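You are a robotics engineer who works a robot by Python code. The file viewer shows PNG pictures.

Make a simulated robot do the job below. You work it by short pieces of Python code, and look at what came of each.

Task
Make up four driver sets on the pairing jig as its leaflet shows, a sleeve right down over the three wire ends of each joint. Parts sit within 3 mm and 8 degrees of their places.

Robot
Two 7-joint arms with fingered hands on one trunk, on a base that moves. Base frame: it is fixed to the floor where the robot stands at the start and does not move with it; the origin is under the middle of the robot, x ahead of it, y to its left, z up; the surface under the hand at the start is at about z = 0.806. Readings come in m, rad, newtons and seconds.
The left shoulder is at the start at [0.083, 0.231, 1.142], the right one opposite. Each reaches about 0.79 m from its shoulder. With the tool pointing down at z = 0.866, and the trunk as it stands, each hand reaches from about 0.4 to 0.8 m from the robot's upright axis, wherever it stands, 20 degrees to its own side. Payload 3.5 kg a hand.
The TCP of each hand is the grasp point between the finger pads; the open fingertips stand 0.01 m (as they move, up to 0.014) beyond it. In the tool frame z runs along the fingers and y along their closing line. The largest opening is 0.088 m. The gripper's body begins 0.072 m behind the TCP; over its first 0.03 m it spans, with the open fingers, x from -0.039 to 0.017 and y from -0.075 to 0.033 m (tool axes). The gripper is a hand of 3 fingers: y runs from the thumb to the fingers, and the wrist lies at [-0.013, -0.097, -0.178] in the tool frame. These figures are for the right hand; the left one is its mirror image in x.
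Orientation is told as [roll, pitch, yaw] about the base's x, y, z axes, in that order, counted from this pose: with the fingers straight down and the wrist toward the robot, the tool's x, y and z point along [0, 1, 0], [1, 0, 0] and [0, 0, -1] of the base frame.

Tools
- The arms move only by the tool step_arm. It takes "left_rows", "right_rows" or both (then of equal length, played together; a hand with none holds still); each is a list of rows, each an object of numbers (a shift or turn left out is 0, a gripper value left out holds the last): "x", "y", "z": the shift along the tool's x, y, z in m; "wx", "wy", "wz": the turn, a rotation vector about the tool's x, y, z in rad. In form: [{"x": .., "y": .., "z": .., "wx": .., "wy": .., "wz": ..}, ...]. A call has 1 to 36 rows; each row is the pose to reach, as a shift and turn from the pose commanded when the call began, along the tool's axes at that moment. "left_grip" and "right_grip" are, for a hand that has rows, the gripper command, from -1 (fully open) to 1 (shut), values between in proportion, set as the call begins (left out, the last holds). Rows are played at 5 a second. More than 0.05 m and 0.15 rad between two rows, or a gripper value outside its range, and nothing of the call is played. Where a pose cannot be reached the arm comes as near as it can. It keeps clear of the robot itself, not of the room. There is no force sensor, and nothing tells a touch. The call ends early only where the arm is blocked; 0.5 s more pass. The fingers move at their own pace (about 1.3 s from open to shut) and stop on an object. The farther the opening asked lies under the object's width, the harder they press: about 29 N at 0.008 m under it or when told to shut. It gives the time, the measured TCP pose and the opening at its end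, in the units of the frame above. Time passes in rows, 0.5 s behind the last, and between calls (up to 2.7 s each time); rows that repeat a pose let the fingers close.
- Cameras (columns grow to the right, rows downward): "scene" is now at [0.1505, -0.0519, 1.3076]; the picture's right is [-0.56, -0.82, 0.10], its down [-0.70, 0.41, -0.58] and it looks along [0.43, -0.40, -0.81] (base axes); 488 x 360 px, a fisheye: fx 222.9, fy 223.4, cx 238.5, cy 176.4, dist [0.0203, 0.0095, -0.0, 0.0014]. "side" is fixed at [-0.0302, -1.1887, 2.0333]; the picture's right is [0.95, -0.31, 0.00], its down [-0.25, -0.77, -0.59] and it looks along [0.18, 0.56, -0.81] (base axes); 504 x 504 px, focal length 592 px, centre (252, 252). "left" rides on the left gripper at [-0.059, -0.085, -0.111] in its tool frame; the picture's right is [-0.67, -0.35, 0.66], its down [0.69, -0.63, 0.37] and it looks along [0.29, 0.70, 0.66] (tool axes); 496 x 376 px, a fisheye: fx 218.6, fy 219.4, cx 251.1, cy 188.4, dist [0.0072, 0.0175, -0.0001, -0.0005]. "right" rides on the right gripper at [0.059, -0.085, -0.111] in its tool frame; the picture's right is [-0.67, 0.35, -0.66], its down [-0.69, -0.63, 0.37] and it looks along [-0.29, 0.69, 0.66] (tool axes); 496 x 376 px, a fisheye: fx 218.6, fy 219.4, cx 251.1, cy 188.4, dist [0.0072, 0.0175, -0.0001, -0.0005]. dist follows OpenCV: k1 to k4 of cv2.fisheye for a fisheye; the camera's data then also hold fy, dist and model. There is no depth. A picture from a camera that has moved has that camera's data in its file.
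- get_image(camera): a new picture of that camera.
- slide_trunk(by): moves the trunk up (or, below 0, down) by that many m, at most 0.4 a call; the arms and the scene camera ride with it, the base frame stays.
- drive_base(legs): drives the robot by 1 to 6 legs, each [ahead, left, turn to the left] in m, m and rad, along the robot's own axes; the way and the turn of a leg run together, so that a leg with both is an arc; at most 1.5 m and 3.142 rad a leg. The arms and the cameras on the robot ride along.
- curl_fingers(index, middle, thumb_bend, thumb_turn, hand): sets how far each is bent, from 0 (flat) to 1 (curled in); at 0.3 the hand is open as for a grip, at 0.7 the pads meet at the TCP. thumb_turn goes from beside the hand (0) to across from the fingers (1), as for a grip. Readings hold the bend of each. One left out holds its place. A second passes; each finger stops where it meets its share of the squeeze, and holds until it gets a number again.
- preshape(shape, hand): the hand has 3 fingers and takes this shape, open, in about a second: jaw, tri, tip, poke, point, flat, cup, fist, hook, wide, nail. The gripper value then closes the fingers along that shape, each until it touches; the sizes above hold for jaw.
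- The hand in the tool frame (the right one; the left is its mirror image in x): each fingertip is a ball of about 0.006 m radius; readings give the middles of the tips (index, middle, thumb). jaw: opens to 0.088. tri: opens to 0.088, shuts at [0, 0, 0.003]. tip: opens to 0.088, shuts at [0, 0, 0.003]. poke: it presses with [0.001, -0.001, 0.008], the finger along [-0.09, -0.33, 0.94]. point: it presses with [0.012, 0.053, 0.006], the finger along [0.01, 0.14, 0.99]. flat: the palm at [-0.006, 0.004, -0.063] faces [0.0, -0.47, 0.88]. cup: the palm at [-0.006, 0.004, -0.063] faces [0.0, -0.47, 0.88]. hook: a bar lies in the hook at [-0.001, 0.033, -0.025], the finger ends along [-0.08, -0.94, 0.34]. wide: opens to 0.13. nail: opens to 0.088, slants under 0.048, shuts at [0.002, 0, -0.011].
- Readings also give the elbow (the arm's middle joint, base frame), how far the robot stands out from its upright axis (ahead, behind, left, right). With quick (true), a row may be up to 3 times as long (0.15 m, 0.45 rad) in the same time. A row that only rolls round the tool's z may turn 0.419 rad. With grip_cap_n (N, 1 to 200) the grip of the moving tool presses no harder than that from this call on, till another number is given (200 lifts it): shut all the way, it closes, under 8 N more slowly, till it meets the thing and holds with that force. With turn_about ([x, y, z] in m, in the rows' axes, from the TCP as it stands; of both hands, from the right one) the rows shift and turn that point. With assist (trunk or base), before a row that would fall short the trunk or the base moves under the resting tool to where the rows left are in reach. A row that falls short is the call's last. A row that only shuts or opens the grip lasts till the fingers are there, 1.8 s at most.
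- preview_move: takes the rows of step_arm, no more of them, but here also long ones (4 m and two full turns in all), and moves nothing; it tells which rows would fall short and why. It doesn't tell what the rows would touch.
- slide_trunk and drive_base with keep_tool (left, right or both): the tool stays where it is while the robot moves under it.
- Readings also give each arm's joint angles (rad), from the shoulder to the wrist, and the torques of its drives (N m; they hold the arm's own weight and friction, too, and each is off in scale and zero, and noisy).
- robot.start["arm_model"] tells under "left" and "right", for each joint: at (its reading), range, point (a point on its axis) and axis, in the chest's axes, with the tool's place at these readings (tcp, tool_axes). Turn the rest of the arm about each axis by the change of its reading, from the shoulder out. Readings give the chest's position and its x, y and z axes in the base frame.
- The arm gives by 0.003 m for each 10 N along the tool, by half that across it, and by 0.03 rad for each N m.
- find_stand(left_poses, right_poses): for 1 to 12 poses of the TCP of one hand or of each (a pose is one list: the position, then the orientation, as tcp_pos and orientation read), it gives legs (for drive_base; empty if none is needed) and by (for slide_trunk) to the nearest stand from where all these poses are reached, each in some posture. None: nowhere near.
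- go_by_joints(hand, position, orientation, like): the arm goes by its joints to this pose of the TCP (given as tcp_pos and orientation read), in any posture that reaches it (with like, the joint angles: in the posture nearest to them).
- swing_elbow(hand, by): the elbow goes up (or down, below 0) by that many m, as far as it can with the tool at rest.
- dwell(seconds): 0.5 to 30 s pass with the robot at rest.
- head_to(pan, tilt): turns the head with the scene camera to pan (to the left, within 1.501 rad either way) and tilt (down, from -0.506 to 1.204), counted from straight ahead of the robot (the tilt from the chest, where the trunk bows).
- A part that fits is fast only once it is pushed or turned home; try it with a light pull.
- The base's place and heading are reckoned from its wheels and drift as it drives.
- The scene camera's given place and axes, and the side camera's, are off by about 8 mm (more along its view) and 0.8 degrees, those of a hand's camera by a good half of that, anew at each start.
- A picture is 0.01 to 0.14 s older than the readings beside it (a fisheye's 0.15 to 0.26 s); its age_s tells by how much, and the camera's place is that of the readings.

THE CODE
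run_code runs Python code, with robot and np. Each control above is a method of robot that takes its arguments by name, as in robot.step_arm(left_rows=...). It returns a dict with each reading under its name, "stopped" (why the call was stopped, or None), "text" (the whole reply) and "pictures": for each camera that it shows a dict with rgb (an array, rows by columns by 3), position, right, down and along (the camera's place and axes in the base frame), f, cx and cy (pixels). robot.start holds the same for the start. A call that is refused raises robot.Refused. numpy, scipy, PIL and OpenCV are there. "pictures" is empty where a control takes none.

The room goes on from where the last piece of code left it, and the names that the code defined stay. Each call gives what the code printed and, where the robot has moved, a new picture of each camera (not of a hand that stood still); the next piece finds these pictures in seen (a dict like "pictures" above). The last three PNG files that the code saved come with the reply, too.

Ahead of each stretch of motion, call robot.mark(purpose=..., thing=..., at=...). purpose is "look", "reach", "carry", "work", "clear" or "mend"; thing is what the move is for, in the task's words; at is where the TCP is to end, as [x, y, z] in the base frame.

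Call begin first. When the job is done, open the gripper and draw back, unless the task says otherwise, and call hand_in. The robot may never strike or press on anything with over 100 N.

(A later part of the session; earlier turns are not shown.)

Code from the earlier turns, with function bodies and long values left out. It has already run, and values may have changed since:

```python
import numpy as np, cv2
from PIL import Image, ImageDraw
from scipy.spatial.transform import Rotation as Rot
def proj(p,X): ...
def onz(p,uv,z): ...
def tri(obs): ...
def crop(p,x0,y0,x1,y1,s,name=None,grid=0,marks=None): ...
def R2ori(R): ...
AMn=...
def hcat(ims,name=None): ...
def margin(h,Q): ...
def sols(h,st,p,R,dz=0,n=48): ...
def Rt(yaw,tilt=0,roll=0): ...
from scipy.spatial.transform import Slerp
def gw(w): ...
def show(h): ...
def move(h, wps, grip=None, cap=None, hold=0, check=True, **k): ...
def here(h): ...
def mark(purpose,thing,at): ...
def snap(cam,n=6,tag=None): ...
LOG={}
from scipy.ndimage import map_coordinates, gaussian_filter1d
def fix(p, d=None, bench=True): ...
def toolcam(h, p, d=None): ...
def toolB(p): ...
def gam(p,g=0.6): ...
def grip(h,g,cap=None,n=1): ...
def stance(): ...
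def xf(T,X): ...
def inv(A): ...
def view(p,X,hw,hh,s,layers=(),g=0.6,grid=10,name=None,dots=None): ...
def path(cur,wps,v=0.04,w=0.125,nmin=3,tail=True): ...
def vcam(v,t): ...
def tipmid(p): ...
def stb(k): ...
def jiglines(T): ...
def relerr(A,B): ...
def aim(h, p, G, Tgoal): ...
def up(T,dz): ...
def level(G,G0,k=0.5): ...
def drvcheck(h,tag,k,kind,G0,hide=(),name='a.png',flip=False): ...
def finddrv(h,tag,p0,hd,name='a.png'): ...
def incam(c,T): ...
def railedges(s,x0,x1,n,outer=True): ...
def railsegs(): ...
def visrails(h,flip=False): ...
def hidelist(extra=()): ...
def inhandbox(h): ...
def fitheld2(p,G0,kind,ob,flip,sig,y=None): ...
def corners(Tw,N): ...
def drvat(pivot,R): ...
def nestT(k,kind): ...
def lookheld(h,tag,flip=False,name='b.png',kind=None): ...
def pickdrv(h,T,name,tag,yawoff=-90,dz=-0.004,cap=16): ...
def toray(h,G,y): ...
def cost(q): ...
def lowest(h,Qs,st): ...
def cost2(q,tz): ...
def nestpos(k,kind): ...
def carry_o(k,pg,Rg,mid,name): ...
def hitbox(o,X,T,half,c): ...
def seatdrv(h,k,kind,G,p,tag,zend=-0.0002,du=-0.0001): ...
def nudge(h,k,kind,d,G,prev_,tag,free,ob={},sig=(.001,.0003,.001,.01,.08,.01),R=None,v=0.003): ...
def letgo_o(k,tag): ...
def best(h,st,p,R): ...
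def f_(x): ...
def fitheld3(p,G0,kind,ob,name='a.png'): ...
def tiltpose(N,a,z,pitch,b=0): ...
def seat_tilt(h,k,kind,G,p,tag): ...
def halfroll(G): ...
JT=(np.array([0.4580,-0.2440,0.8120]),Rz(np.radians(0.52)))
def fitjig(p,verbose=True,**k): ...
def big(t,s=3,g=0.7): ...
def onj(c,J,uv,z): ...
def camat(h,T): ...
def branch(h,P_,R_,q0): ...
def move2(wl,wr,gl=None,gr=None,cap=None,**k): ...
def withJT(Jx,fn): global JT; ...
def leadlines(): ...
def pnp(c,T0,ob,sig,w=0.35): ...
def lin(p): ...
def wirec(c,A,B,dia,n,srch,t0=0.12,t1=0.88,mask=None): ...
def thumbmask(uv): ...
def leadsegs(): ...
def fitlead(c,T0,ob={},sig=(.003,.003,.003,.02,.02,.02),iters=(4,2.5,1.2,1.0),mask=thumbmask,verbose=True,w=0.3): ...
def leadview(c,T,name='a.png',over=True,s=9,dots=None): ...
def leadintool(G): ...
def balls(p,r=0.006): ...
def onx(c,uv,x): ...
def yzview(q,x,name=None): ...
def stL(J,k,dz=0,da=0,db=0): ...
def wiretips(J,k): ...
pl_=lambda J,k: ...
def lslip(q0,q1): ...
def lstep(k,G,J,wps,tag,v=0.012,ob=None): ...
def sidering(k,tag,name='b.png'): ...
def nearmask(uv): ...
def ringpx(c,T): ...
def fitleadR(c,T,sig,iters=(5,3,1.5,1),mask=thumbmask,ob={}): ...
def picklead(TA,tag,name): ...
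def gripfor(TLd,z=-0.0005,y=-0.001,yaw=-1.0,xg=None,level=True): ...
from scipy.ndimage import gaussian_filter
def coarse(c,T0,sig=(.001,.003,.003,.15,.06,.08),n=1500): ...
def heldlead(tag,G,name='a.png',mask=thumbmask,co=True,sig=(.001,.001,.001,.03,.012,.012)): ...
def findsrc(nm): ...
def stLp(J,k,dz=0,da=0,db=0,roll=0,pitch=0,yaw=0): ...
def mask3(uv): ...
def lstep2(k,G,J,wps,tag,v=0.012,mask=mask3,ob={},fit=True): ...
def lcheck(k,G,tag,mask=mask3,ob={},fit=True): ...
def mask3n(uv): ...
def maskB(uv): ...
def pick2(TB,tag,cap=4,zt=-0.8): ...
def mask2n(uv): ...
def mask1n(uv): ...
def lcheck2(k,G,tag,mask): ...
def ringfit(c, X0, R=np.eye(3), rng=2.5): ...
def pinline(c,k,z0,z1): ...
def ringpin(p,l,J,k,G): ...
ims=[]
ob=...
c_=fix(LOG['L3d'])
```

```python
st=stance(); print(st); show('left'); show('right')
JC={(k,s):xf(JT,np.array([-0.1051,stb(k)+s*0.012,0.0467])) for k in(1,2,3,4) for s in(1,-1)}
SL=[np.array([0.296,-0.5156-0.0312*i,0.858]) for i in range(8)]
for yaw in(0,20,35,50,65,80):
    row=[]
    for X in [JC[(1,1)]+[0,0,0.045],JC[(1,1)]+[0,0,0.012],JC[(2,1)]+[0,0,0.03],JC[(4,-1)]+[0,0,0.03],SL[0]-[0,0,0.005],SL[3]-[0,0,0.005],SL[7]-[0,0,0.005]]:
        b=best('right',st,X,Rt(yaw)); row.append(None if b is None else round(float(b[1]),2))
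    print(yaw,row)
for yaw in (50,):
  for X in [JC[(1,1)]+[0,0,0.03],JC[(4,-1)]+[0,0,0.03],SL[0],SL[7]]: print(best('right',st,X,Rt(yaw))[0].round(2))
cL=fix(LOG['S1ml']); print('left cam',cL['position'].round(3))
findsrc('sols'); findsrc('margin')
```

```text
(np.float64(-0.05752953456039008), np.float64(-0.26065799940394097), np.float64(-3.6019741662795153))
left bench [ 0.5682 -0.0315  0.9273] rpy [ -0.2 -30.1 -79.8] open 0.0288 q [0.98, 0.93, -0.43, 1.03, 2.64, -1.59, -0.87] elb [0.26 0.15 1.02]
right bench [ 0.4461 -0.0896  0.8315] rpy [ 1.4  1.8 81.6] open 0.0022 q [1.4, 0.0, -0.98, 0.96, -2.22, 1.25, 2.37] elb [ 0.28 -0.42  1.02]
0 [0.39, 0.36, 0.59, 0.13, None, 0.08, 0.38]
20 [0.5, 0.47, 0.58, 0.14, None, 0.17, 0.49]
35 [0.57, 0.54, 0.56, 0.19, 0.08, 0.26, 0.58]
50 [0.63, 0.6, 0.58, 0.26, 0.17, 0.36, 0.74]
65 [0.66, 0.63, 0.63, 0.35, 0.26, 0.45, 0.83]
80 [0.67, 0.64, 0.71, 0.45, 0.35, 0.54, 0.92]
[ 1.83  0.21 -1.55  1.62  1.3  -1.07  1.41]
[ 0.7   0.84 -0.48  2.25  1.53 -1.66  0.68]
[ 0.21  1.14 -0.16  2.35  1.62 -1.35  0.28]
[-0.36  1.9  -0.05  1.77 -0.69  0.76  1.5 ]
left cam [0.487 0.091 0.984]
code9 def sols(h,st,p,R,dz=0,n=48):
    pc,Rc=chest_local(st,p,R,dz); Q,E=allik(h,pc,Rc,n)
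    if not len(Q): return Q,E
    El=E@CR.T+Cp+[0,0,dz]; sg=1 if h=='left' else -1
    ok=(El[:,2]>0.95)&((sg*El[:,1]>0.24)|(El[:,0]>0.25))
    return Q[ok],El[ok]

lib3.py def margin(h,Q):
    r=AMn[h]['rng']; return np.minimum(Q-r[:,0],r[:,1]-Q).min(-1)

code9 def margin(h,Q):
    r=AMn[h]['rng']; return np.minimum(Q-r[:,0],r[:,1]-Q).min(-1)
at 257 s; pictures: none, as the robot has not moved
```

```python
print(AMn['right']['rng'].round(2).tolist())
def bestb(h,X,R,sg6):
    Q,E=sols(h,st,np.array(X),R,n=96)
    if not len(Q): return None
    k=(Q[:,2]<0.3)&(np.sign(Q[:,5])==sg6); Q=Q[k]; E=E[k]
    if not len(Q): return None
    m=margin(h,Q); i=m.argmax(); return Q[i],m[i],E[i]
PTS=[JC[(1,1)]+[0,0,0.045],JC[(1,1)]+[0,0,0.012],JC[(2,1)]+[0,0,0.03],JC[(3,1)]+[0,0,0.03],JC[(4,-1)]+[0,0,0.05],JC[(4,-1)]+[0,0,0.012],SL[0]+[0,0,0.04],SL[0]-[0,0,0.005],SL[3]-[0,0,0.005],SL[7]-[0,0,0.005]]
for sg in(1,-1):
  for yaw in(20,35,50,65,80,90,100,115):
    print(sg,yaw,[None if b is None else round(float(b[1]),2) for b in [bestb('right',X,Rt(yaw),sg) for X in PTS]])
for yaw in(65,80,90):
    print(yaw); 
    for X in [PTS[i] for i in(0,3,4,7,9)]:
        b=bestb('right',X,Rt(yaw),1); print('  ',None if b is None else b[0].round(2))
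```

```text
[[-1.15, 2.97], [-0.4, 2.57], [-2.57, 2.57], [0.03, 2.51], [-2.86, 2.86], [-2.86, 2.86], [-3.0, 3.0]]
1 20 [0.49, 0.44, 0.49, 0.23, 0.12, None, None, None, 0.2, 0.49]
1 35 [0.55, 0.5, 0.4, 0.22, 0.16, 0.19, None, 0.08, 0.29, 0.63]
1 50 [0.62, 0.56, 0.45, 0.35, 0.23, 0.26, 0.15, 0.17, 0.36, 0.74]
1 65 [0.61, 0.6, 0.62, 0.42, 0.34, 0.37, 0.22, 0.26, 0.45, 0.83]
1 80 [0.43, 0.43, 0.38, 0.47, 0.44, 0.47, 0.31, 0.35, 0.54, 0.92]
1 90 [0.58, 0.54, 0.53, 0.59, 0.51, 0.53, 0.37, 0.41, 0.59, 0.97]
1 100 [0.63, 0.6, 0.72, 0.67, 0.58, 0.61, 0.43, 0.47, 0.64, 1.01]
1 115 [0.57, 0.54, 0.88, 0.78, 0.68, 0.7, 0.5, 0.54, 0.7, 0.99]
-1 20 [0.5, 0.47, 0.58, 0.32, 0.13, 0.16, None, None, 0.21, 0.47]
-1 35 [0.57, 0.54, 0.56, 0.32, 0.18, 0.21, 0.09, 0.08, 0.29, 0.63]
-1 50 [0.63, 0.6, 0.58, 0.36, 0.25, 0.28, 0.18, 0.17, 0.36, 0.67]
-1 65 [0.66, 0.63, 0.63, 0.43, 0.34, 0.37, 0.22, 0.26, 0.45, 0.55]
-1 80 [0.67, 0.64, 0.71, 0.52, 0.44, 0.47, 0.31, 0.35, 0.54, 0.41]
-1 90 [0.66, 0.63, 0.78, 0.59, 0.51, 0.53, 0.37, 0.41, 0.51, 0.31]
-1 100 [0.63, 0.6, 0.85, 0.67, 0.58, 0.61, 0.43, 0.47, 0.41, 0.22]
-1 115 [0.55, 0.52, 0.76, 0.73, 0.47, 0.56, 0.33, 0.45, 0.29, 0.11]
65
   [ 2.17  0.21 -1.87  1.59 -1.85  0.48 -2.38]
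   [ 2.15  0.75 -2.14  2.09 -2.36  0.29 -2.06]
   [ 0.74  0.8  -0.4   2.17 -2.44  1.75  2.48]
   [ 0.25  1.05 -0.13  2.25 -2.18  1.51  2.25]
   [-0.06  1.49  0.03  1.68 -1.41  1.35  1.45]
80
   [ 2.36  0.11 -2.14  1.51 -0.1   0.2   2.31]
   [ 1.01  0.6  -0.76  1.99 -2.4   1.58  2.52]
   [ 0.78  0.78 -0.4   2.07 -2.3   1.81  2.16]
   [ 0.32  0.98 -0.13  2.16 -2.14  1.71  1.88]
   [ 0.12  1.35  0.03  1.59 -1.7   1.75  1.14]
90
   [ 2.2   0.18 -1.98  1.44 -0.58  0.39  2.39]
   [ 1.08  0.63 -0.82  1.92 -2.22  1.53  2.34]
   [ 0.8   0.75 -0.4   2.   -2.26  1.91  1.94]
   [ 0.38  1.   -0.18  2.1  -2.09  1.79  1.69]
   [ 0.22  1.36 -0.08  1.54 -1.73  1.87  0.94]
at 257 s; pictures: none, as the robot has not moved
```

```python
print(AMn['left']['rng'].round(2).tolist())
tcL=toolcam('left',LOG['S1ml'])
# crude hand: spheres in the right tool frame (mirror in x for the left)
HS=np.array([(0,0,0.003,0.015),(0,0.02,0.0,0.016),(0,-0.022,0,0.01),(0,0.035,-0.02,0.018),(0,0.04,-0.05,0.022),(0,-0.035,-0.035,0.016),(-0.005,0.01,-0.08,0.03),(-0.005,-0.035,-0.085,0.03),(-0.01,-0.04,-0.115,0.04),(-0.013,-0.07,-0.15,0.045),(-0.013,-0.097,-0.178,0.05),(0.059,-0.085,-0.111,0.025),(0.04,-0.09,-0.14,0.02)])
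HL=HS*[-1,1,1,1]
def handpts(H,T): return xf(T,H[:,:3]),H[:,3]
maskL=np.array([(0,150),(100,150),(170,125),(235,140),(285,185),(300,265),(250,290),(130,260),(150,376),(0,376)],np.float32)
res=[]; Xc=np.zeros(3)+[0,0,0.859]
RP=[handpts(HS,(Xc+[0,s*0.012,dz],Rt(90))) for s in(1,-1) for dz in(0.012,0.03,0.06)]
for yaw in range(-80,1,10):
  for tilt in(-50,-40,-30,-20,-10):
    for roll in(-30,-15,0,15,30):
      R=Rt(yaw,tilt,roll); off=R@tcL['position']
      for az in(-75,-65,-55,-45):
        for el in(25,32,40):
          for d in(0.12,0.14,0.16,0.18):
            a,e=np.radians([az,el]); C=Xc-d*np.array([np.cos(a)*np.cos(e),np.sin(a)*np.cos(e),-np.sin(e)]); T=(C-off,R)
            P,r=handpts(HL,T)
            if (P[:,2]-r).min()<0.895: continue
            cl_=min((np.linalg.norm(P[:,None]-Q[None],axis=2)-r[:,None]-s[None]).min() for Q,s in RP)
            if cl_<0.025: continue
            U=proj(tcL,xf(inv(T),np.array([Xc+[0,s*0.012,z] for s in(1,-1) for z in(-0.03,0,0.05)])))
            rad=np.hypot(U[:,0]-251,U[:,1]-188).max()
            if rad>205 or U[:,1].min()<15 or U[:,1].max()>360 or max(cv2.pointPolygonTest(maskL,(float(u[0]),float(u[1])),True) for u in U)>-10: continue
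            res.append((d,az,el,yaw,tilt,roll,round(cl_,3),round(rad),T))
print(len(res)); from collections import Counter; print(Counter((r[0],r[1]) for r in res))
def leftq(T,k,q0):
    P=T[0]+np.r_[(JC[(k,1)]+JC[(k,-1)])[:2]/2,0]; Q,E=sols('left',st,P,T[1],n=48)
    if not len(Q): return None,-1
    kk=(Q[:,2]<0.3)&(Q[:,5]<0)&(Q[:,4]>0); Q=Q[kk]
    if not len(Q): return None,-1
    m=margin('left',Q); i=m.argmax(); return Q[i],m[i]
cand=[r for r in res if r[0]<=0.16 and r[1]>=-65]; out=[]
import time; t0=time.time()
for r in cand[::max(1,len(cand)//250)]:
    m=[leftq(r[-1],k,None) for k in(1,4)]; out.append((min(x[1] for x in m),r,m))
out.sort(key=lambda o:-o[0]); print(time.time()-t0)
for o in out[:25]: print(round(o[0],2),o[1][:8],o[1][8][0].round(3),[x[0].round(2).tolist() for x in o[2]] if o[0]>0 else '')
```

```text
[[-1.15, 2.97], [-0.4, 2.57], [-2.57, 2.57], [0.03, 2.51], [-2.86, 2.86], [-2.86, 2.86], [-3.0, 3.0]]
0
Counter()
1.1920928955078125e-05
at 257 s; pictures: none, as the robot has not moved
```

```python
res=[]; why=Counter()
for yaw in range(-90,21,10):
  for tilt in(-70,-60,-50,-40,-30,-20):
    for roll in(-30,-15,0,15,30,45):
      R=Rt(yaw,tilt,roll); off=R@tcL['position']
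      for az in(-75,-65,-55,-45):
        for el in(25,32,40,46):
          for d in(0.14,0.16,0.18,0.2):
            a,e=np.radians([az,el]); C=Xc-d*np.array([np.cos(a)*np.cos(e),np.sin(a)*np.cos(e),-np.sin(e)]); T=(C-off,R)
            P,r=handpts(HL,T)
            if (P[:,2]-r).min()<0.895: why['z']+=1; continue
            U=proj(tcL,xf(inv(T),np.array([Xc+[0,s*0.012,z] for s in(1,-1) for z in(-0.03,0,0.05)])))
            rad=np.hypot(U[:,0]-251,U[:,1]-188).max()
            if rad>215 or U[:,1].min()<15 or U[:,1].max()>360: why['img']+=1; continue
            if max(cv2.pointPolygonTest(maskL,(float(u[0]),float(u[1])),True) for u in U)>-10: why['mask']+=1; continue
            cl_=min((np.linalg.norm(P[:,None]-Q[None],axis=2)-r[:,None]-s[None]).min() for Q,s in RP)
            if cl_<0.02: why['clear']+=1; continue
            res.append((d,az,el,yaw,tilt,roll,round(cl_,3),round(rad),T))
print(why,len(res)); print(Counter((r[0],r[1]) for r in res))
print((Rt(-80,-30,0)@tcL['position']).round(3),np.degrees(R2ori(Rt(-80,-30,15))))
```

```text
Counter({'z': 27264, 'mask': 166, 'img': 111, 'clear': 81}) 26
Counter({(0.2, -75): 7, (0.2, -65): 6, (0.2, -55): 5, (0.2, -45): 3, (0.18, -75): 2, (0.18, -65): 1, (0.18, -55): 1, (0.18, -45): 1})
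[-0.008  0.088  0.13 ] [-30.86747779  12.95253964 -87.63074021]
at 257 s; pictures: none, as the robot has not moved
```

```python
res=[]; why=Counter()
for yaw in range(-90,21,10):
  for roll in(-60,-50,-40,-30,-20,-10):
    for tilt in(-30,-15,0,15,30,45):
      R=Rt(yaw,tilt,roll); off=R@tcL['position']
      for az in(-75,-65,-55,-45):
        for el in(25,32,40):
          for d in(0.12,0.14,0.16):
            a,e=np.radians([az,el]); C=Xc-d*np.array([np.cos(a)*np.cos(e),np.sin(a)*np.cos(e),-np.sin(e)]); T=(C-off,R)
            P,r=handpts(HL,T)
            if (P[:,2]-r).min()<0.895: why['z']+=1; continue
            U=proj(tcL,xf(inv(T),np.array([Xc+[0,s*0.012,z] for s in(1,-1) for z in(-0.03,0,0.05)])))
            rad=np.hypot(U[:,0]-251,U[:,1]-188).max()
            if rad>215 or U[:,1].min()<15 or U[:,1].max()>360: why['img']+=1; continue
            if max(cv2.pointPolygonTest(maskL,(float(u[0]),float(u[1])),True) for u in U)>-10: why['mask']+=1; continue
            cl_=min((np.linalg.norm(P[:,None]-Q[None],axis=2)-r[:,None]-s[None]).min() for Q,s in RP)
            if cl_<0.025: why['clear']+=1; continue
            res.append((d,az,el,yaw,tilt,roll,round(cl_,3),round(rad),T))
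print(why,len(res)); print(Counter((r[0],r[1]) for r in res))
cand=[r for r in res if r[1]>=-65]; out=[]; t0=time.time()
for r in cand[::max(1,len(cand)//400)]:
    m=[leftq(r[-1],k,None) for k in(1,4)]; out.append((min(x[1] for x in m),r,m))
out.sort(key=lambda o:-o[0]); print(time.time()-t0)
for o in out[:25]: print(round(o[0],2),o[1][:8],o[1][8][0].round(3),[x[0].round(2).tolist() for x in o[2]] if o[0]>0 else '')
```

```text
Counter({'z': 10608, 'img': 4174, 'clear': 638, 'mask': 131}) 1
Counter({(0.16, -75): 1})
7.3909759521484375e-06
at 257 s; pictures: none, as the robot has not moved
```

```python
def floorclear(P,r):
    u=P[:,0]; d1=np.hypot(np.maximum(np.abs(u)-0.004,0),np.maximum(P[:,2]-0.88,0))-r
    d2=np.hypot(np.maximum(np.abs(u+0.06)-0.06,0),np.maximum(P[:,2]-0.85,0))-r; d3=P[:,2]-0.835-r
    return min(d1.min(),d2.min(),d3.min())
res=[]; why=Counter()
for yaw in range(-90,21,10):
  for roll in(-50,-40,-30,-20,-10,0):
    for tilt in(-30,-15,0,15,30,45):
      R=Rt(yaw,tilt,roll); off=R@tcL['position']
      for az in(-75,-65,-55,-45):
        for el in(25,32,40,46):
          for d in(0.14,0.16,0.18):
            a,e=np.radians([az,el]); C=Xc-d*np.array([np.cos(a)*np.cos(e),np.sin(a)*np.cos(e),-np.sin(e)]); T=(C-off,R)
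            P,r=handpts(HL,T)
            if floorclear(P,r)<0.015: why['z']+=1; continue
            U=proj(tcL,xf(inv(T),np.array([Xc+[0,s*0.012,z] for s in(1,-1) for z in(-0.03,0,0.04)])))
            rad=np.hypot(U[:,0]-251,U[:,1]-188).max()
            if rad>215 or U[:,1].min()<12 or U[:,1].max()>360: why['img']+=1; continue
            if max(cv2.pointPolygonTest(maskL,(float(u[0]),float(u[1])),True) for u in U)>-10: why['mask']+=1; continue
            cl_=min((np.linalg.norm(P[:,None]-Q[None],axis=2)-r[:,None]-s[None]).min() for Q,s in RP)
            if cl_<0.022: why['clear']+=1; continue
            res.append((d,az,el,yaw,tilt,roll,round(cl_,3),round(rad),T))
print(why,len(res)); print(Counter((r[0],r[1]) for r in res))
cand=[r for r in res if r[1]>=-65]; out=[]; t0=time.time()
for r in cand[::max(1,len(cand)//400)]:
    m=[leftq(r[-1],k,None) for k in(1,4)]; out.append((min(x[1] for x in m),r,m))
out.sort(key=lambda o:-o[0]); print(time.time()-t0)
for o in out[:30]: print(round(o[0],2),o[1][:8],o[1][8][0].round(3),[x[0].round(2).tolist() for x in o[2]] if o[0]>0 else '')
```

```text
Counter({'z': 8923, 'img': 7769, 'clear': 3264, 'mask': 485}) 295
Counter({(0.18, -75): 100, (0.18, -65): 67, (0.16, -65): 32, (0.18, -55): 32, (0.16, -75): 30, (0.18, -45): 13, (0.16, -55): 10, (0.14, -65): 6, (0.14, -75): 3, (0.14, -55): 1, (0.16, -45): 1})
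3.388110876083374
0.52 (0.16, -65, 25, -50, -15, -40, np.float64(0.023), 149) [0.067 0.054 0.881] [[0.09, 1.11, -0.16, 1.96, 2.34, -0.53, -0.81], [0.94, 0.73, -1.12, 1.99, 0.04, -0.62, 1.58]]
0.49 (0.14, -65, 32, -40, -15, -40, np.float64(0.022), 192) [0.09  0.053 0.887] [[0.1, 1.08, -0.16, 2.02, 1.81, -0.35, -0.36], [0.96, 0.67, -1.12, 1.98, 0.03, -0.86, 1.74]]
0.47 (0.16, -65, 32, -40, -15, -30, np.float64(0.032), 158) [0.073 0.069 0.874] [[0.08, 1.05, -0.05, 2.03, 1.74, -0.65, -0.14], [0.99, 0.73, -1.12, 2.04, 0.34, -0.91, 1.58]]
0.46 (0.14, -65, 25, -40, 0, -40, np.float64(0.029), 196) [0.093 0.069 0.886] [[0.07, 1.13, -0.16, 2.06, 1.6, -0.28, -0.42], [0.95, 0.68, -1.12, 2.02, 0.05, -0.97, 1.52]]
0.46 (0.16, -65, 40, -30, -30, -30, np.float64(0.024), 175) [0.076 0.064 0.884] [[0.05, 1.04, -0.05, 2.06, 1.6, -0.56, 0.23], [0.97, 0.71, -1.12, 2.05, 0.24, -0.99, 1.97]]
0.46 (0.16, -65, 32, -40, -15, -40, np.float64(0.032), 190) [0.083 0.069 0.898] [[0.04, 1.06, -0.05, 2.04, 1.88, -0.43, -0.38], [0.96, 0.74, -1.12, 2.06, 0.05, -0.89, 1.76]]
0.45 (0.16, -65, 40, -40, -15, -30, np.float64(0.023), 169) [0.079 0.057 0.892] [[0.12, 1.05, -0.05, 2.06, 1.67, -0.69, -0.0], [0.96, 0.66, -1.01, 2.03, 0.45, -0.97, 1.46]]
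0.45 (0.18, -65, 40, -40, -15, -20, np.float64(0.026), 138) [0.059 0.074 0.883] [[0.13, 1.16, -0.05, 2.07, 1.75, -0.83, 0.08], [0.92, 0.65, -0.91, 2.06, 0.77, -1.13, 1.27]]
0.44 (0.16, -65, 40, -40, -15, -40, np.float64(0.026), 205) [0.088 0.057 0.916] [[0.09, 1.07, -0.05, 2.07, 1.73, -0.45, -0.19], [0.93, 0.67, -1.01, 2.05, 0.17, -0.91, 1.6]]
0.44 (0.16, -65, 40, -30, -30, -40, np.float64(0.026), 212) [0.089 0.07  0.905] [[0.02, 1.04, -0.05, 2.07, 1.51, -0.33, 0.19], [0.94, 0.7, -1.12, 2.07, 0.01, -1.04, 2.13]]
0.43 (0.14, -65, 32, -40, 0, -40, np.float64(0.022), 208) [0.097 0.061 0.901] [[0.1, 1.14, -0.16, 2.08, 1.45, -0.29, -0.23], [1.0, 0.67, -1.12, 2.03, 0.1, -1.0, 1.52]]
0.43 (0.14, -65, 32, -40, 0, -30, np.float64(0.023), 182) [0.091 0.066 0.877] [[0.14, 1.13, -0.16, 2.09, 1.36, -0.53, -0.01], [1.03, 0.66, -1.12, 2.01, 0.36, -1.09, 1.41]]
0.42 (0.16, -65, 40, -30, -15, -20, np.float64(0.027), 169) [0.073 0.081 0.871] [[0.1, 1.1, -0.05, 2.09, 1.45, -0.8, 0.35], [0.97, 0.66, -1.01, 2.06, 0.61, -1.23, 1.58]]
0.42 (0.18, -65, 40, -40, -15, -30, np.float64(0.026), 168) [0.072 0.071 0.905] [[0.08, 1.19, -0.05, 2.08, 1.77, -0.58, -0.07], [0.98, 0.73, -1.01, 2.1, 0.48, -0.99, 1.49]]
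0.42 (0.16, -65, 32, -30, -15, -30, np.float64(0.039), 189) [0.08  0.092 0.874] [[0.01, 1.11, -0.05, 2.08, 1.41, -0.49, 0.18], [0.96, 0.74, -1.12, 2.1, 0.29, -1.13, 1.78]]
0.42 (0.16, -65, 25, -40, 0, -40, np.float64(0.034), 194) [0.086 0.085 0.895] [[0.0, 1.11, -0.05, 2.07, 1.75, -0.34, -0.53], [0.95, 0.74, -1.12, 2.1, 0.06, -0.99, 1.53]]
0.42 (0.16, -65, 32, -40, 0, -40, np.float64(0.031), 206) [0.09  0.077 0.912] [[0.04, 1.14, -0.05, 2.1, 1.61, -0.35, -0.35], [0.91, 0.68, -1.01, 2.1, 0.16, -1.01, 1.39]]
0.41 (0.16, -65, 32, -40, 0, -30, np.float64(0.031), 180) [0.084 0.082 0.888] [[0.07, 1.12, -0.05, 2.1, 1.48, -0.58, -0.09], [0.94, 0.68, -1.01, 2.08, 0.42, -1.12, 1.31]]
0.41 (0.18, -65, 40, -50, 0, -40, np.float64(0.023), 202) [0.078 0.054 0.943] [[0.11, 1.21, -0.05, 2.1, 2.03, -0.47, -0.62], [0.93, 0.66, -0.91, 2.09, 0.4, -0.88, 1.09]]
0.41 (0.18, -65, 32, -40, -15, -30, np.float64(0.038), 157) [0.066 0.084 0.885] [[0.03, 1.18, -0.05, 2.04, 1.88, -0.55, -0.24], [0.91, 0.75, -1.01, 2.11, 0.41, -0.94, 1.47]]
0.41 (0.16, -65, 40, -20, -30, -30, np.float64(0.027), 202) [0.083 0.087 0.884] [[-0.01, 1.09, -0.05, 2.11, 1.16, -0.44, 0.67], [0.94, 0.71, -1.12, 2.1, 0.22, -1.23, 2.14]]
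0.4 (0.16, -65, 40, -30, -15, -30, np.float64(0.027), 196) [0.086 0.08  0.892] [[0.06, 1.12, -0.05, 2.11, 1.33, -0.55, 0.32], [0.93, 0.67, -1.01, 2.08, 0.37, -1.18, 1.66]]
0.4 (0.18, -65, 46, -30, -15, -10, np.float64(0.03), 149) [0.056 0.087 0.878] [[0.16, 1.18, -0.05, 2.11, 1.59, -1.02, 0.45], [0.97, 0.63, -0.91, 2.07, 0.93, -1.41, 1.47]]
0.4 (0.18, -65, 25, -50, 0, -40, np.float64(0.023), 163) [0.068 0.077 0.903] [[0.01, 1.18, -0.05, 2.03, 2.28, -0.48, -0.96], [0.88, 0.75, -1.01, 2.11, 0.19, -0.76, 1.23]]
0.4 (0.18, -65, 40, -30, -30, -30, np.float64(0.027), 173) [0.07  0.078 0.897] [[0.01, 1.17, -0.05, 2.07, 1.71, -0.45, 0.16], [0.89, 0.72, -1.01, 2.12, 0.32, -1.02, 1.85]]
0.4 (0.18, -65, 40, -40, -15, -40, np.float64(0.03), 203) [0.082 0.071 0.929] [[0.04, 1.21, -0.05, 2.08, 1.91, -0.35, -0.32], [0.94, 0.73, -1.01, 2.12, 0.2, -0.94, 1.63]]
0.39 (0.16, -65, 40, -40, 0, -20, np.float64(0.025), 167) [0.08  0.077 0.883] [[0.17, 1.09, -0.05, 2.12, 1.44, -0.91, 0.14], [1.04, 0.64, -1.01, 2.04, 0.7, -1.28, 1.28]]
0.39 (0.18, -65, 46, -40, 0, 0, np.float64(0.028), 154) [0.053 0.102 0.873] [[0.29, 1.09, -0.05, 2.12, 1.61, -1.44, 0.39], [1.07, 0.58, -0.91, 2.0, 1.19, -1.68, 1.26]]
0.39 (0.18, -65, 32, -40, 0, -20, np.float64(0.038), 163) [0.067 0.105 0.876] [[0.06, 1.24, -0.05, 2.11, 1.52, -0.7, 0.01], [0.98, 0.73, -1.01, 2.12, 0.68, -1.26, 1.29]]
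0.39 (0.18, -65, 40, -40, 0, -10, np.float64(0.032), 158) [0.062 0.101 0.876] [[0.18, 1.19, -0.05, 2.12, 1.54, -1.06, 0.22], [0.99, 0.62, -0.91, 2.07, 0.96, -1.5, 1.21]]
at 257 s; pictures: none, as the robot has not moved
```

```python
OBS=[r for r in res if r[:6]==(0.16,-65,32,-40,-15,-30)][0][-1]
def obsT(k): return (OBS[0]+np.r_[(JC[(k,1)]+JC[(k,-1)])[:2]/2,0],OBS[1])
T0=here('right'); L0=here('left'); RR=Rt(67); tg=(SL[0]+[0.001,-0.003,0.025],RR); sl=Slerp([0,1],Rot.from_matrix([T0[1],RR]))
wr=[(T0[0]+[0,0,0.02],T0[1]),(np.array([0.432,-0.14,0.885]),sl(0.05).as_matrix()),(np.array([0.335,-0.44,0.902]),sl(0.75).as_matrix()),tg]
LT=obsT(1); sl2=Slerp([0,1],Rot.from_matrix([L0[1],LT[1]]))
wl=[(L0[0]+[-0.02,0.025,0.0],sl2(0.35).as_matrix()),(LT[0]+[0.035,0.02,0.022],sl2(0.85).as_matrix()),LT]
n=3
for _ in range(3):
    TT={h:path(here(h),w,nmin=n) for h,w in(('left',wl),('right',wr))}; n=max(len(t) for t in TT.values())
print(n,[round(float((np.linalg.norm(handpts(HL,a)[0][:,None]-handpts(HS,b)[0][None],axis=2)-HL[:,3:4]-HS[None,:,3]).min()),3) for a,b in zip(TT['left'],TT['right'])])
print([round(float(floorclear(handpts(HL,a)[0]-[0.353,0,0],HL[:,3])),3) for a in TT['left']])
mark('clear','lead',T0[0]+[0,0,0.02])
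grip('right',gw(0.017))
mark('reach','sleeve',tg[0]-[0,0,0.03])
move2(wl,wr)
p=snap('right',16,'V0a'); l=snap('left',16,'O1'); Image.fromarray(crop(gam(p,0.6),0,0,496,376,3)).save('a.png'); Image.fromarray(crop(gam(l,0.7),0,0,496,376,3)).save('b.png')
```

```text
15 [0.076, 0.089, 0.117, 0.149, 0.184, 0.22, 0.257, 0.295, 0.335, 0.374, 0.406, 0.421, 0.428, 0.429, 0.429]
[0.071, 0.071, 0.071, 0.071, 0.071, 0.067, 0.062, 0.055, 0.047, 0.039, 0.029, 0.022, 0.019, 0.018, 0.018]
right bench [ 0.4461 -0.0896  0.8315] rpy [ 1.4  1.8 81.6] open 0.0181 q [1.4, 0.0, -0.98, 0.96, -2.22, 1.25, 2.37] elb [ 0.28 -0.42  1.02]
[[0.0043, 0.014, 0.0035], [-0.0087, 0.0145, 0.003], [0.0002, -0.0149, 0.0018]]
left bench [ 0.4245 -0.0287  0.8724] rpy [-17.3 -28.9 -31.4] open 0.0288 q [0.1, 1.32, -0.25, 2.06, 1.85, -0.32, -0.26] elb [0.07 0.26 1.03]
right bench [ 0.298  -0.5189  0.8806] rpy [ 0.  -0.3 66.7] open 0.0185 q [0.34, 1.36, -0.26, 2.28, -1.87, 1.21, 2.37] elb [ 0.05 -0.8   1.05]
at 262 s; pictures: scene, right, left, side, a.png, b.png
```

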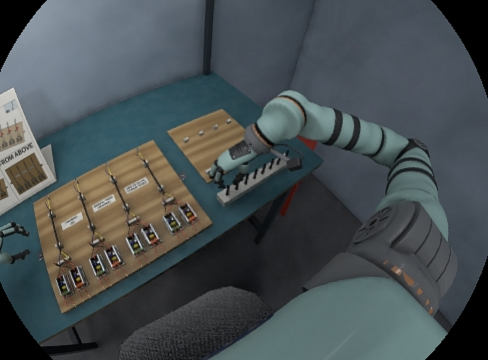

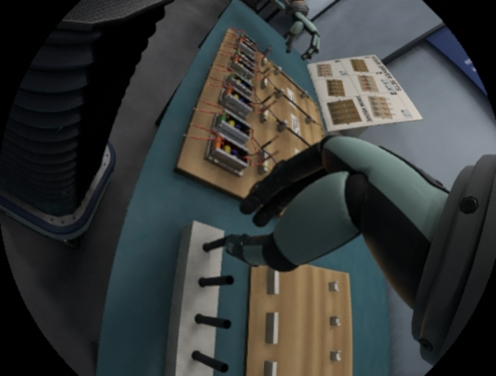

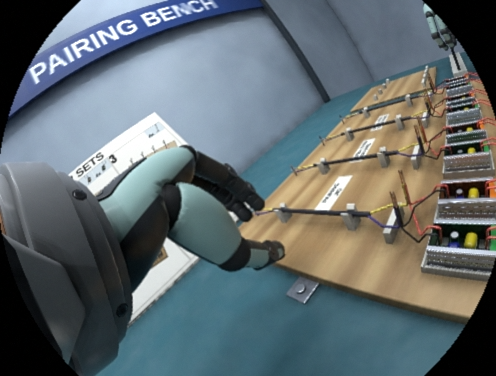

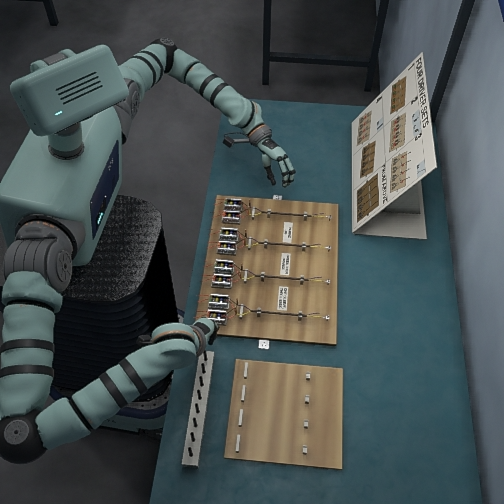

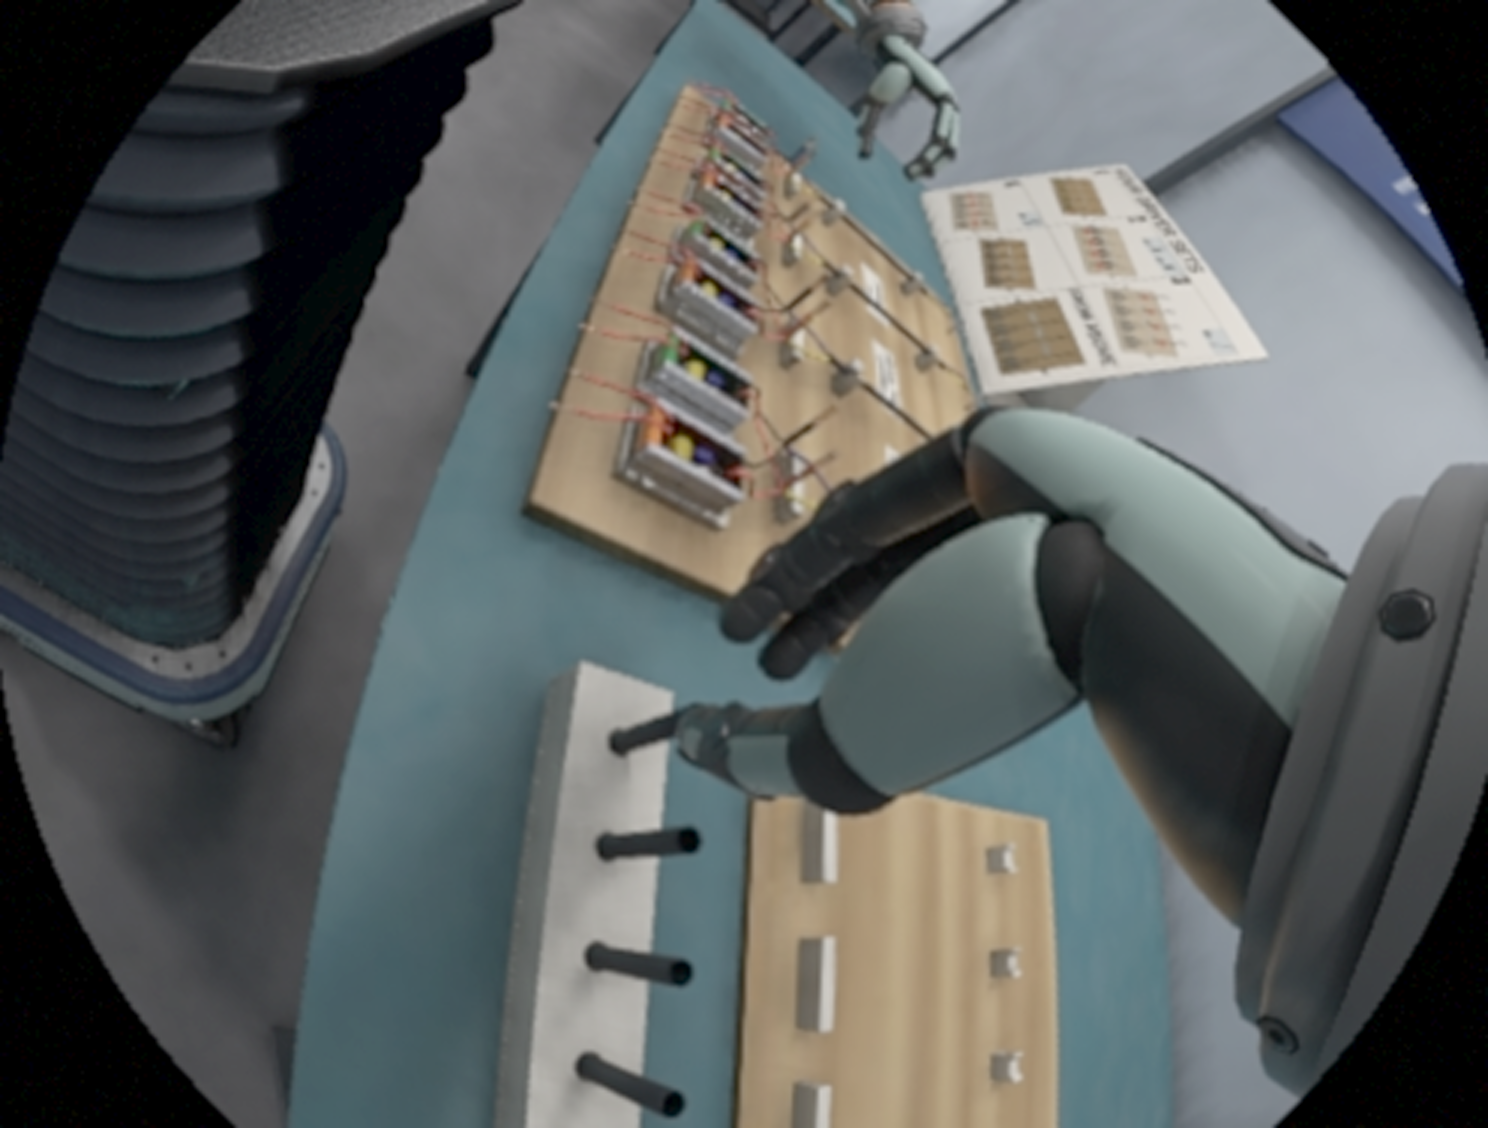

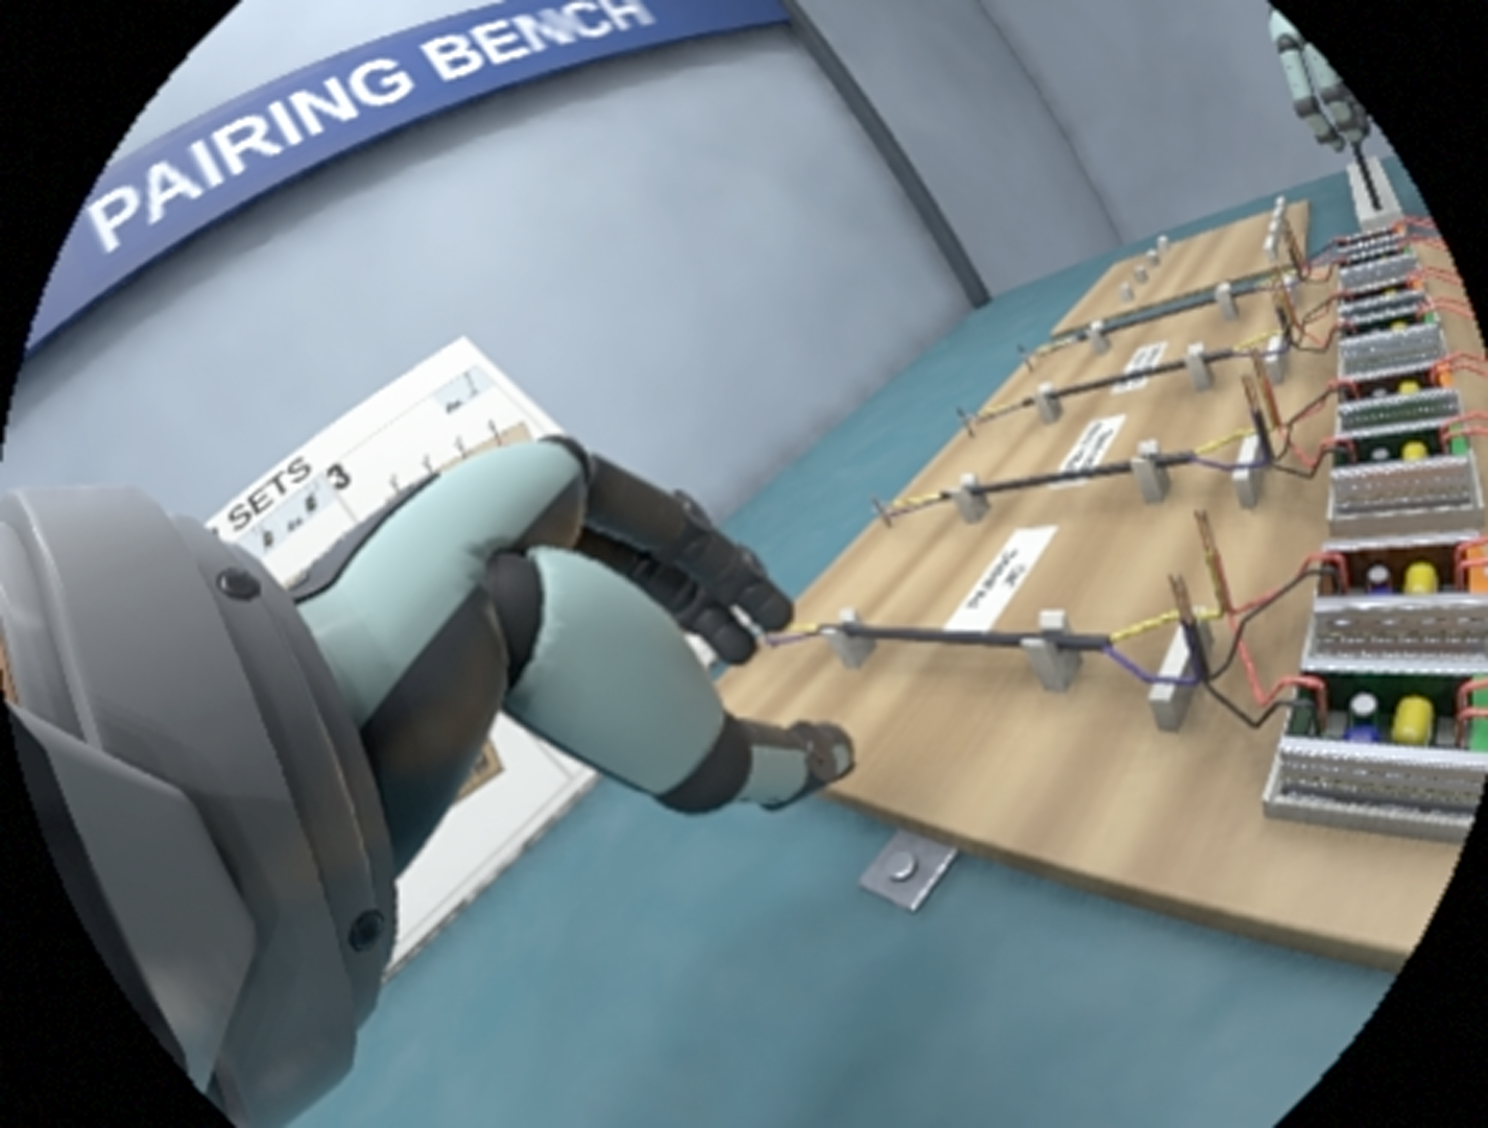

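```python
Image.fromarray(hcat([crop(gam(p,0.5),190,228,245,300,14,grid=5),crop(gam(p,0.5),185,304,240,376,14,grid=5)])).save('a.png')
Image.fromarray(crop(gam(l,0.7),375,160,430,245,12,grid=5)).save('b.png')
```

```text
at 262 s; pictures: a.png, b.png
```

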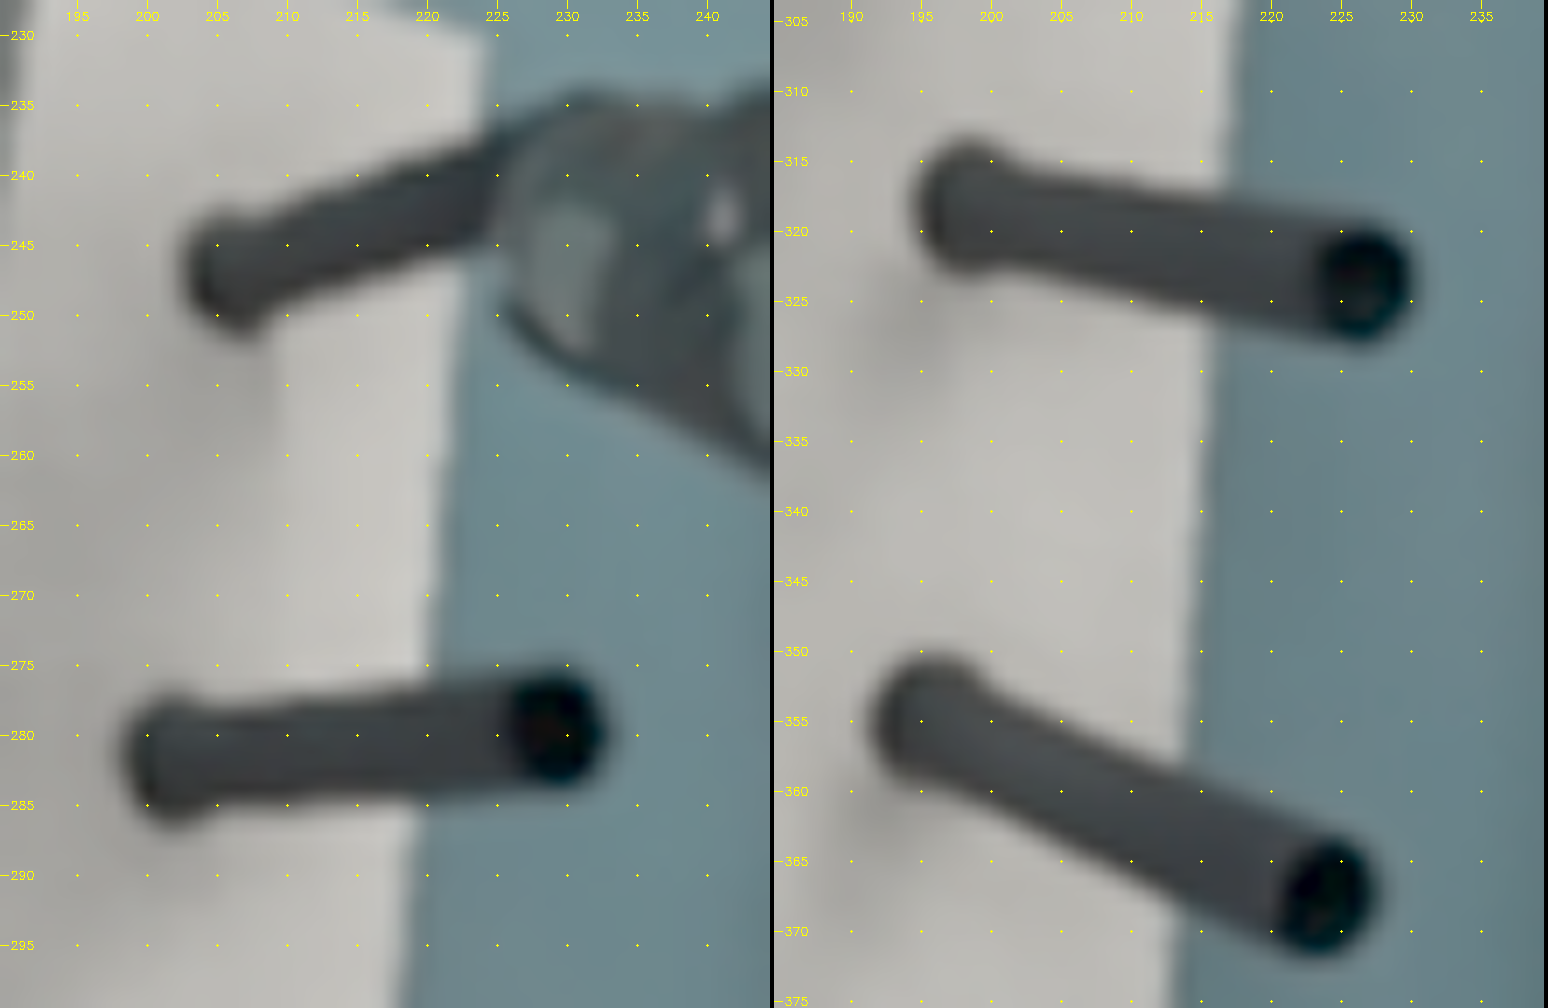

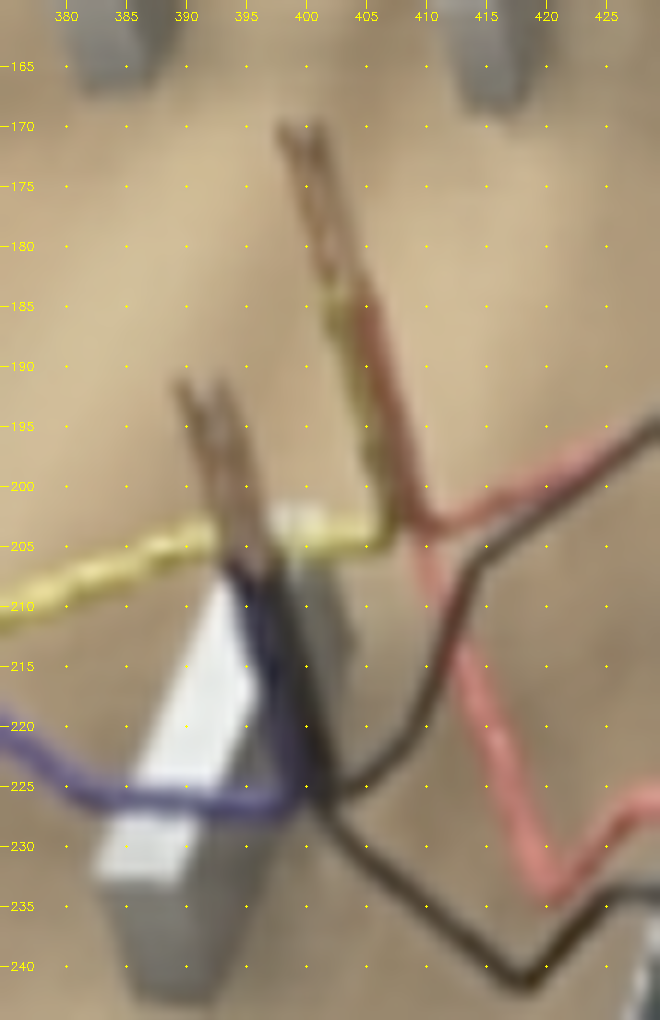

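```python
ob={0:[('L3d',(175.5,10.5),(159.7,38.3)),('L2a',(143.3,4.6),(127.9,39.3)),('V0a',None,(206.3,247.2))],1:[('L3d',(155.3,11.8),(140,43)),('L2a',(115.8,7),(102.2,46.2)),('V0a',(229.2,279.6),(202,281.8))],2:[('L3d',(131,14.7),(117,49.7)),('L2a',(81.6,12.2),(71.9,56.3)),('V0a',(226.5,323.8),(198.4,318.2))],3:[('L3d',(101,19.7),(90,59)),('L2a',None,(37,71)),('V0a',(223.8,367.6),(195.7,354.8))]}
SM={}
for i,o in ob.items():
    for j in(1,2):
        X,res_=tri([(fix(LOG[t[0]]),t[j]) for t in o if t[j]]); SM[i,j]=X; print(i,j,X.round(4),res_)
c=fix(p)
def widths(c,A,B,ts,half=7):
    out=[]; im=c['rgb'].astype(float).mean(2)
    for t in ts:
        X=A+t*(B-A); u=proj(c,X); tg=proj(c,X+(B-A)*1e-3)-u; tg/=np.linalg.norm(tg); nr=np.array([-tg[1],tg[0]]); side=np.cross(X-c['position'],B-A); side/=np.linalg.norm(side); sc=abs((proj(c,X+side*0.001)-u)@nr)
        s=np.arange(-half,half+.01,0.05); pr=map_coordinates(im,[u[1]+s*nr[1],u[0]+s*nr[0]],order=3); g=np.gradient(gaussian_filter(pr,4)); a,b=s[g[:len(s)//2].argmin()],s[len(s)//2+g[len(s)//2:].argmax()]
        out.append((round(t,2),round((b-a)/sc,2),round((a+b)/2/sc,2)))
    return out
for i in(1,2,3): print(i,np.array(widths(c,SM[i,2],SM[i,1],[0,0.05,0.1,0.15,0.2,0.3,0.4,0.5,0.6,0.7,0.8,1.0])).T.tolist()[1:])
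for i in(1,2,3):
  c_=fix(LOG['L2a' if i<3 else 'L3d']); print(i,np.array(widths(c_,SM[i,2],SM[i,1],[0,0.03,0.06,0.1,0.15,0.2,0.3,0.4,0.5])).T.tolist()[1:])
```

```text
0 1 [ 0.301  -0.5258  0.8627] [array([-0.23,  0.67]), array([ 0.25, -0.82])]
0 2 [ 0.3003 -0.5237  0.8244] [array([-0.32,  0.66]), array([ 0.58, -0.87]), array([-0.16,  0.21])]
1 1 [ 0.3001 -0.5537  0.862 ] [array([0.14, 0.66]), array([ 0.41, -0.94]), array([-0.52,  0.44])]
1 2 [ 0.3003 -0.5536  0.8243] [array([-0.15,  0.69]), array([ 0.47, -0.91]), array([-0.21,  0.27])]
2 1 [ 0.3008 -0.5837  0.862 ] [array([0.14, 0.7 ]), array([ 0.32, -0.93]), array([-0.38,  0.39])]
2 2 [ 0.3006 -0.5835  0.8242] [array([-0.08,  0.72]), array([ 0.49, -0.96]), array([-0.24,  0.36])]
3 1 [ 0.3008 -0.6134  0.8625] [array([0.31, 0.01]), array([-0.23,  0.26])]
3 2 [ 0.3011 -0.6136  0.8241] [array([0.05, 0.94]), array([ 0.42, -1.2 ]), array([-0.23,  0.43])]
1 [[8.04, 7.73, 7.02, 6.44, 6.22, 6.39, 6.62, 6.38, 6.45, 6.69, 6.46, 6.08], [-0.12, -0.16, -0.12, -0.18, -0.18, -0.08, -0.25, -0.19, -0.2, -0.2, -0.14, -0.24]]
2 [[8.21, 8.02, 7.27, 6.57, 6.35, 6.43, 6.57, 6.41, 6.8, 6.56, 6.47, 6.15], [-0.2, -0.14, -0.12, -0.12, -0.2, -0.29, -0.34, -0.28, -0.27, -0.32, -0.23, -0.29]]
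3 [[8.17, 8.18, 7.1, 6.72, 6.66, 6.5, 6.49, 6.62, 6.49, 6.58, 6.52, 6.22], [-0.26, -0.22, -0.2, -0.24, -0.2, -0.25, -0.23, -0.2, -0.2, -0.12, -0.16, -0.17]]
1 [[6.82, 6.14, 6.24, 6.47, 6.3, 6.34, 6.35, 6.77, 6.51], [-0.07, -0.04, -0.07, -0.11, -0.13, -0.09, -0.04, 0.08, -0.08]]
2 [[7.53, 6.31, 6.2, 6.55, 6.54, 6.45, 6.39, 6.75, 6.49], [0.1, -0.18, -0.18, -0.1, -0.23, -0.14, -0.23, -0.19, -0.26]]
3 [[7.92, 7.76, 6.95, 6.4, 6.44, 6.44, 6.35, 6.42, 6.61], [-0.41, -0.3, -0.26, -0.34, -0.25, -0.27, -0.27, -0.35, -0.24]]
at 262 s; pictures: none, as the robot has not moved
```

```python
ZR=0.8243; ZT=0.8622
X0=onz(c,(206.3,247.2),ZR); X1=onz(c,(202,281.8),ZR); print(X0,X1,onz(c,(229.2,279.6),ZT))
SX=np.array([-0.002,-0.0005,0.003])   # where the sleeve's axis passes the tips
def sgrip(X,R,depth=0.007): return (np.array([X[0],X[1],ZT-depth])-R@SX,R)
tg=sgrip(X0,RR); mark('reach','sleeve',tg[0])
move('right',[(tg[0]+[0,0,0.012],RR),tg],v=0.012)
p=snap('right',16,'V0b'); cb,Lb=balls(p); Tt=toolB(p)
view(cb,np.array([0,0,0.012]),40,40,12,[(Lb,(0,255,255)),([xf(inv(Tt),np.array([[X0[0],X0[1],ZR],[X0[0],X0[1],ZT]]))],(255,0,255))],g=0.5,grid=5,name='a.png')
print(xf(inv(Tt),np.array([[X0[0],X0[1],ZR],[X0[0],X0[1],ZT]]))*1e3)
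```

```text
[ 0.30053589 -0.523482    0.8243    ] [ 0.30048792 -0.55331458  0.8243    ] [ 0.30038821 -0.55336943  0.8622    ]
right bench [ 0.298  -0.5215  0.857 ] rpy [-0.2 -0.1 67.2] open 0.0185 q [0.32, 1.33, -0.3, 2.26, -1.9, 1.18, 2.33] elb [ 0.05 -0.79  1.04]
[[-3.06184548 -0.9146072  32.73043805]
 [-3.17112161 -0.84687357 -5.16934388]]
at 263 s; pictures: scene, right, side, a.png
```

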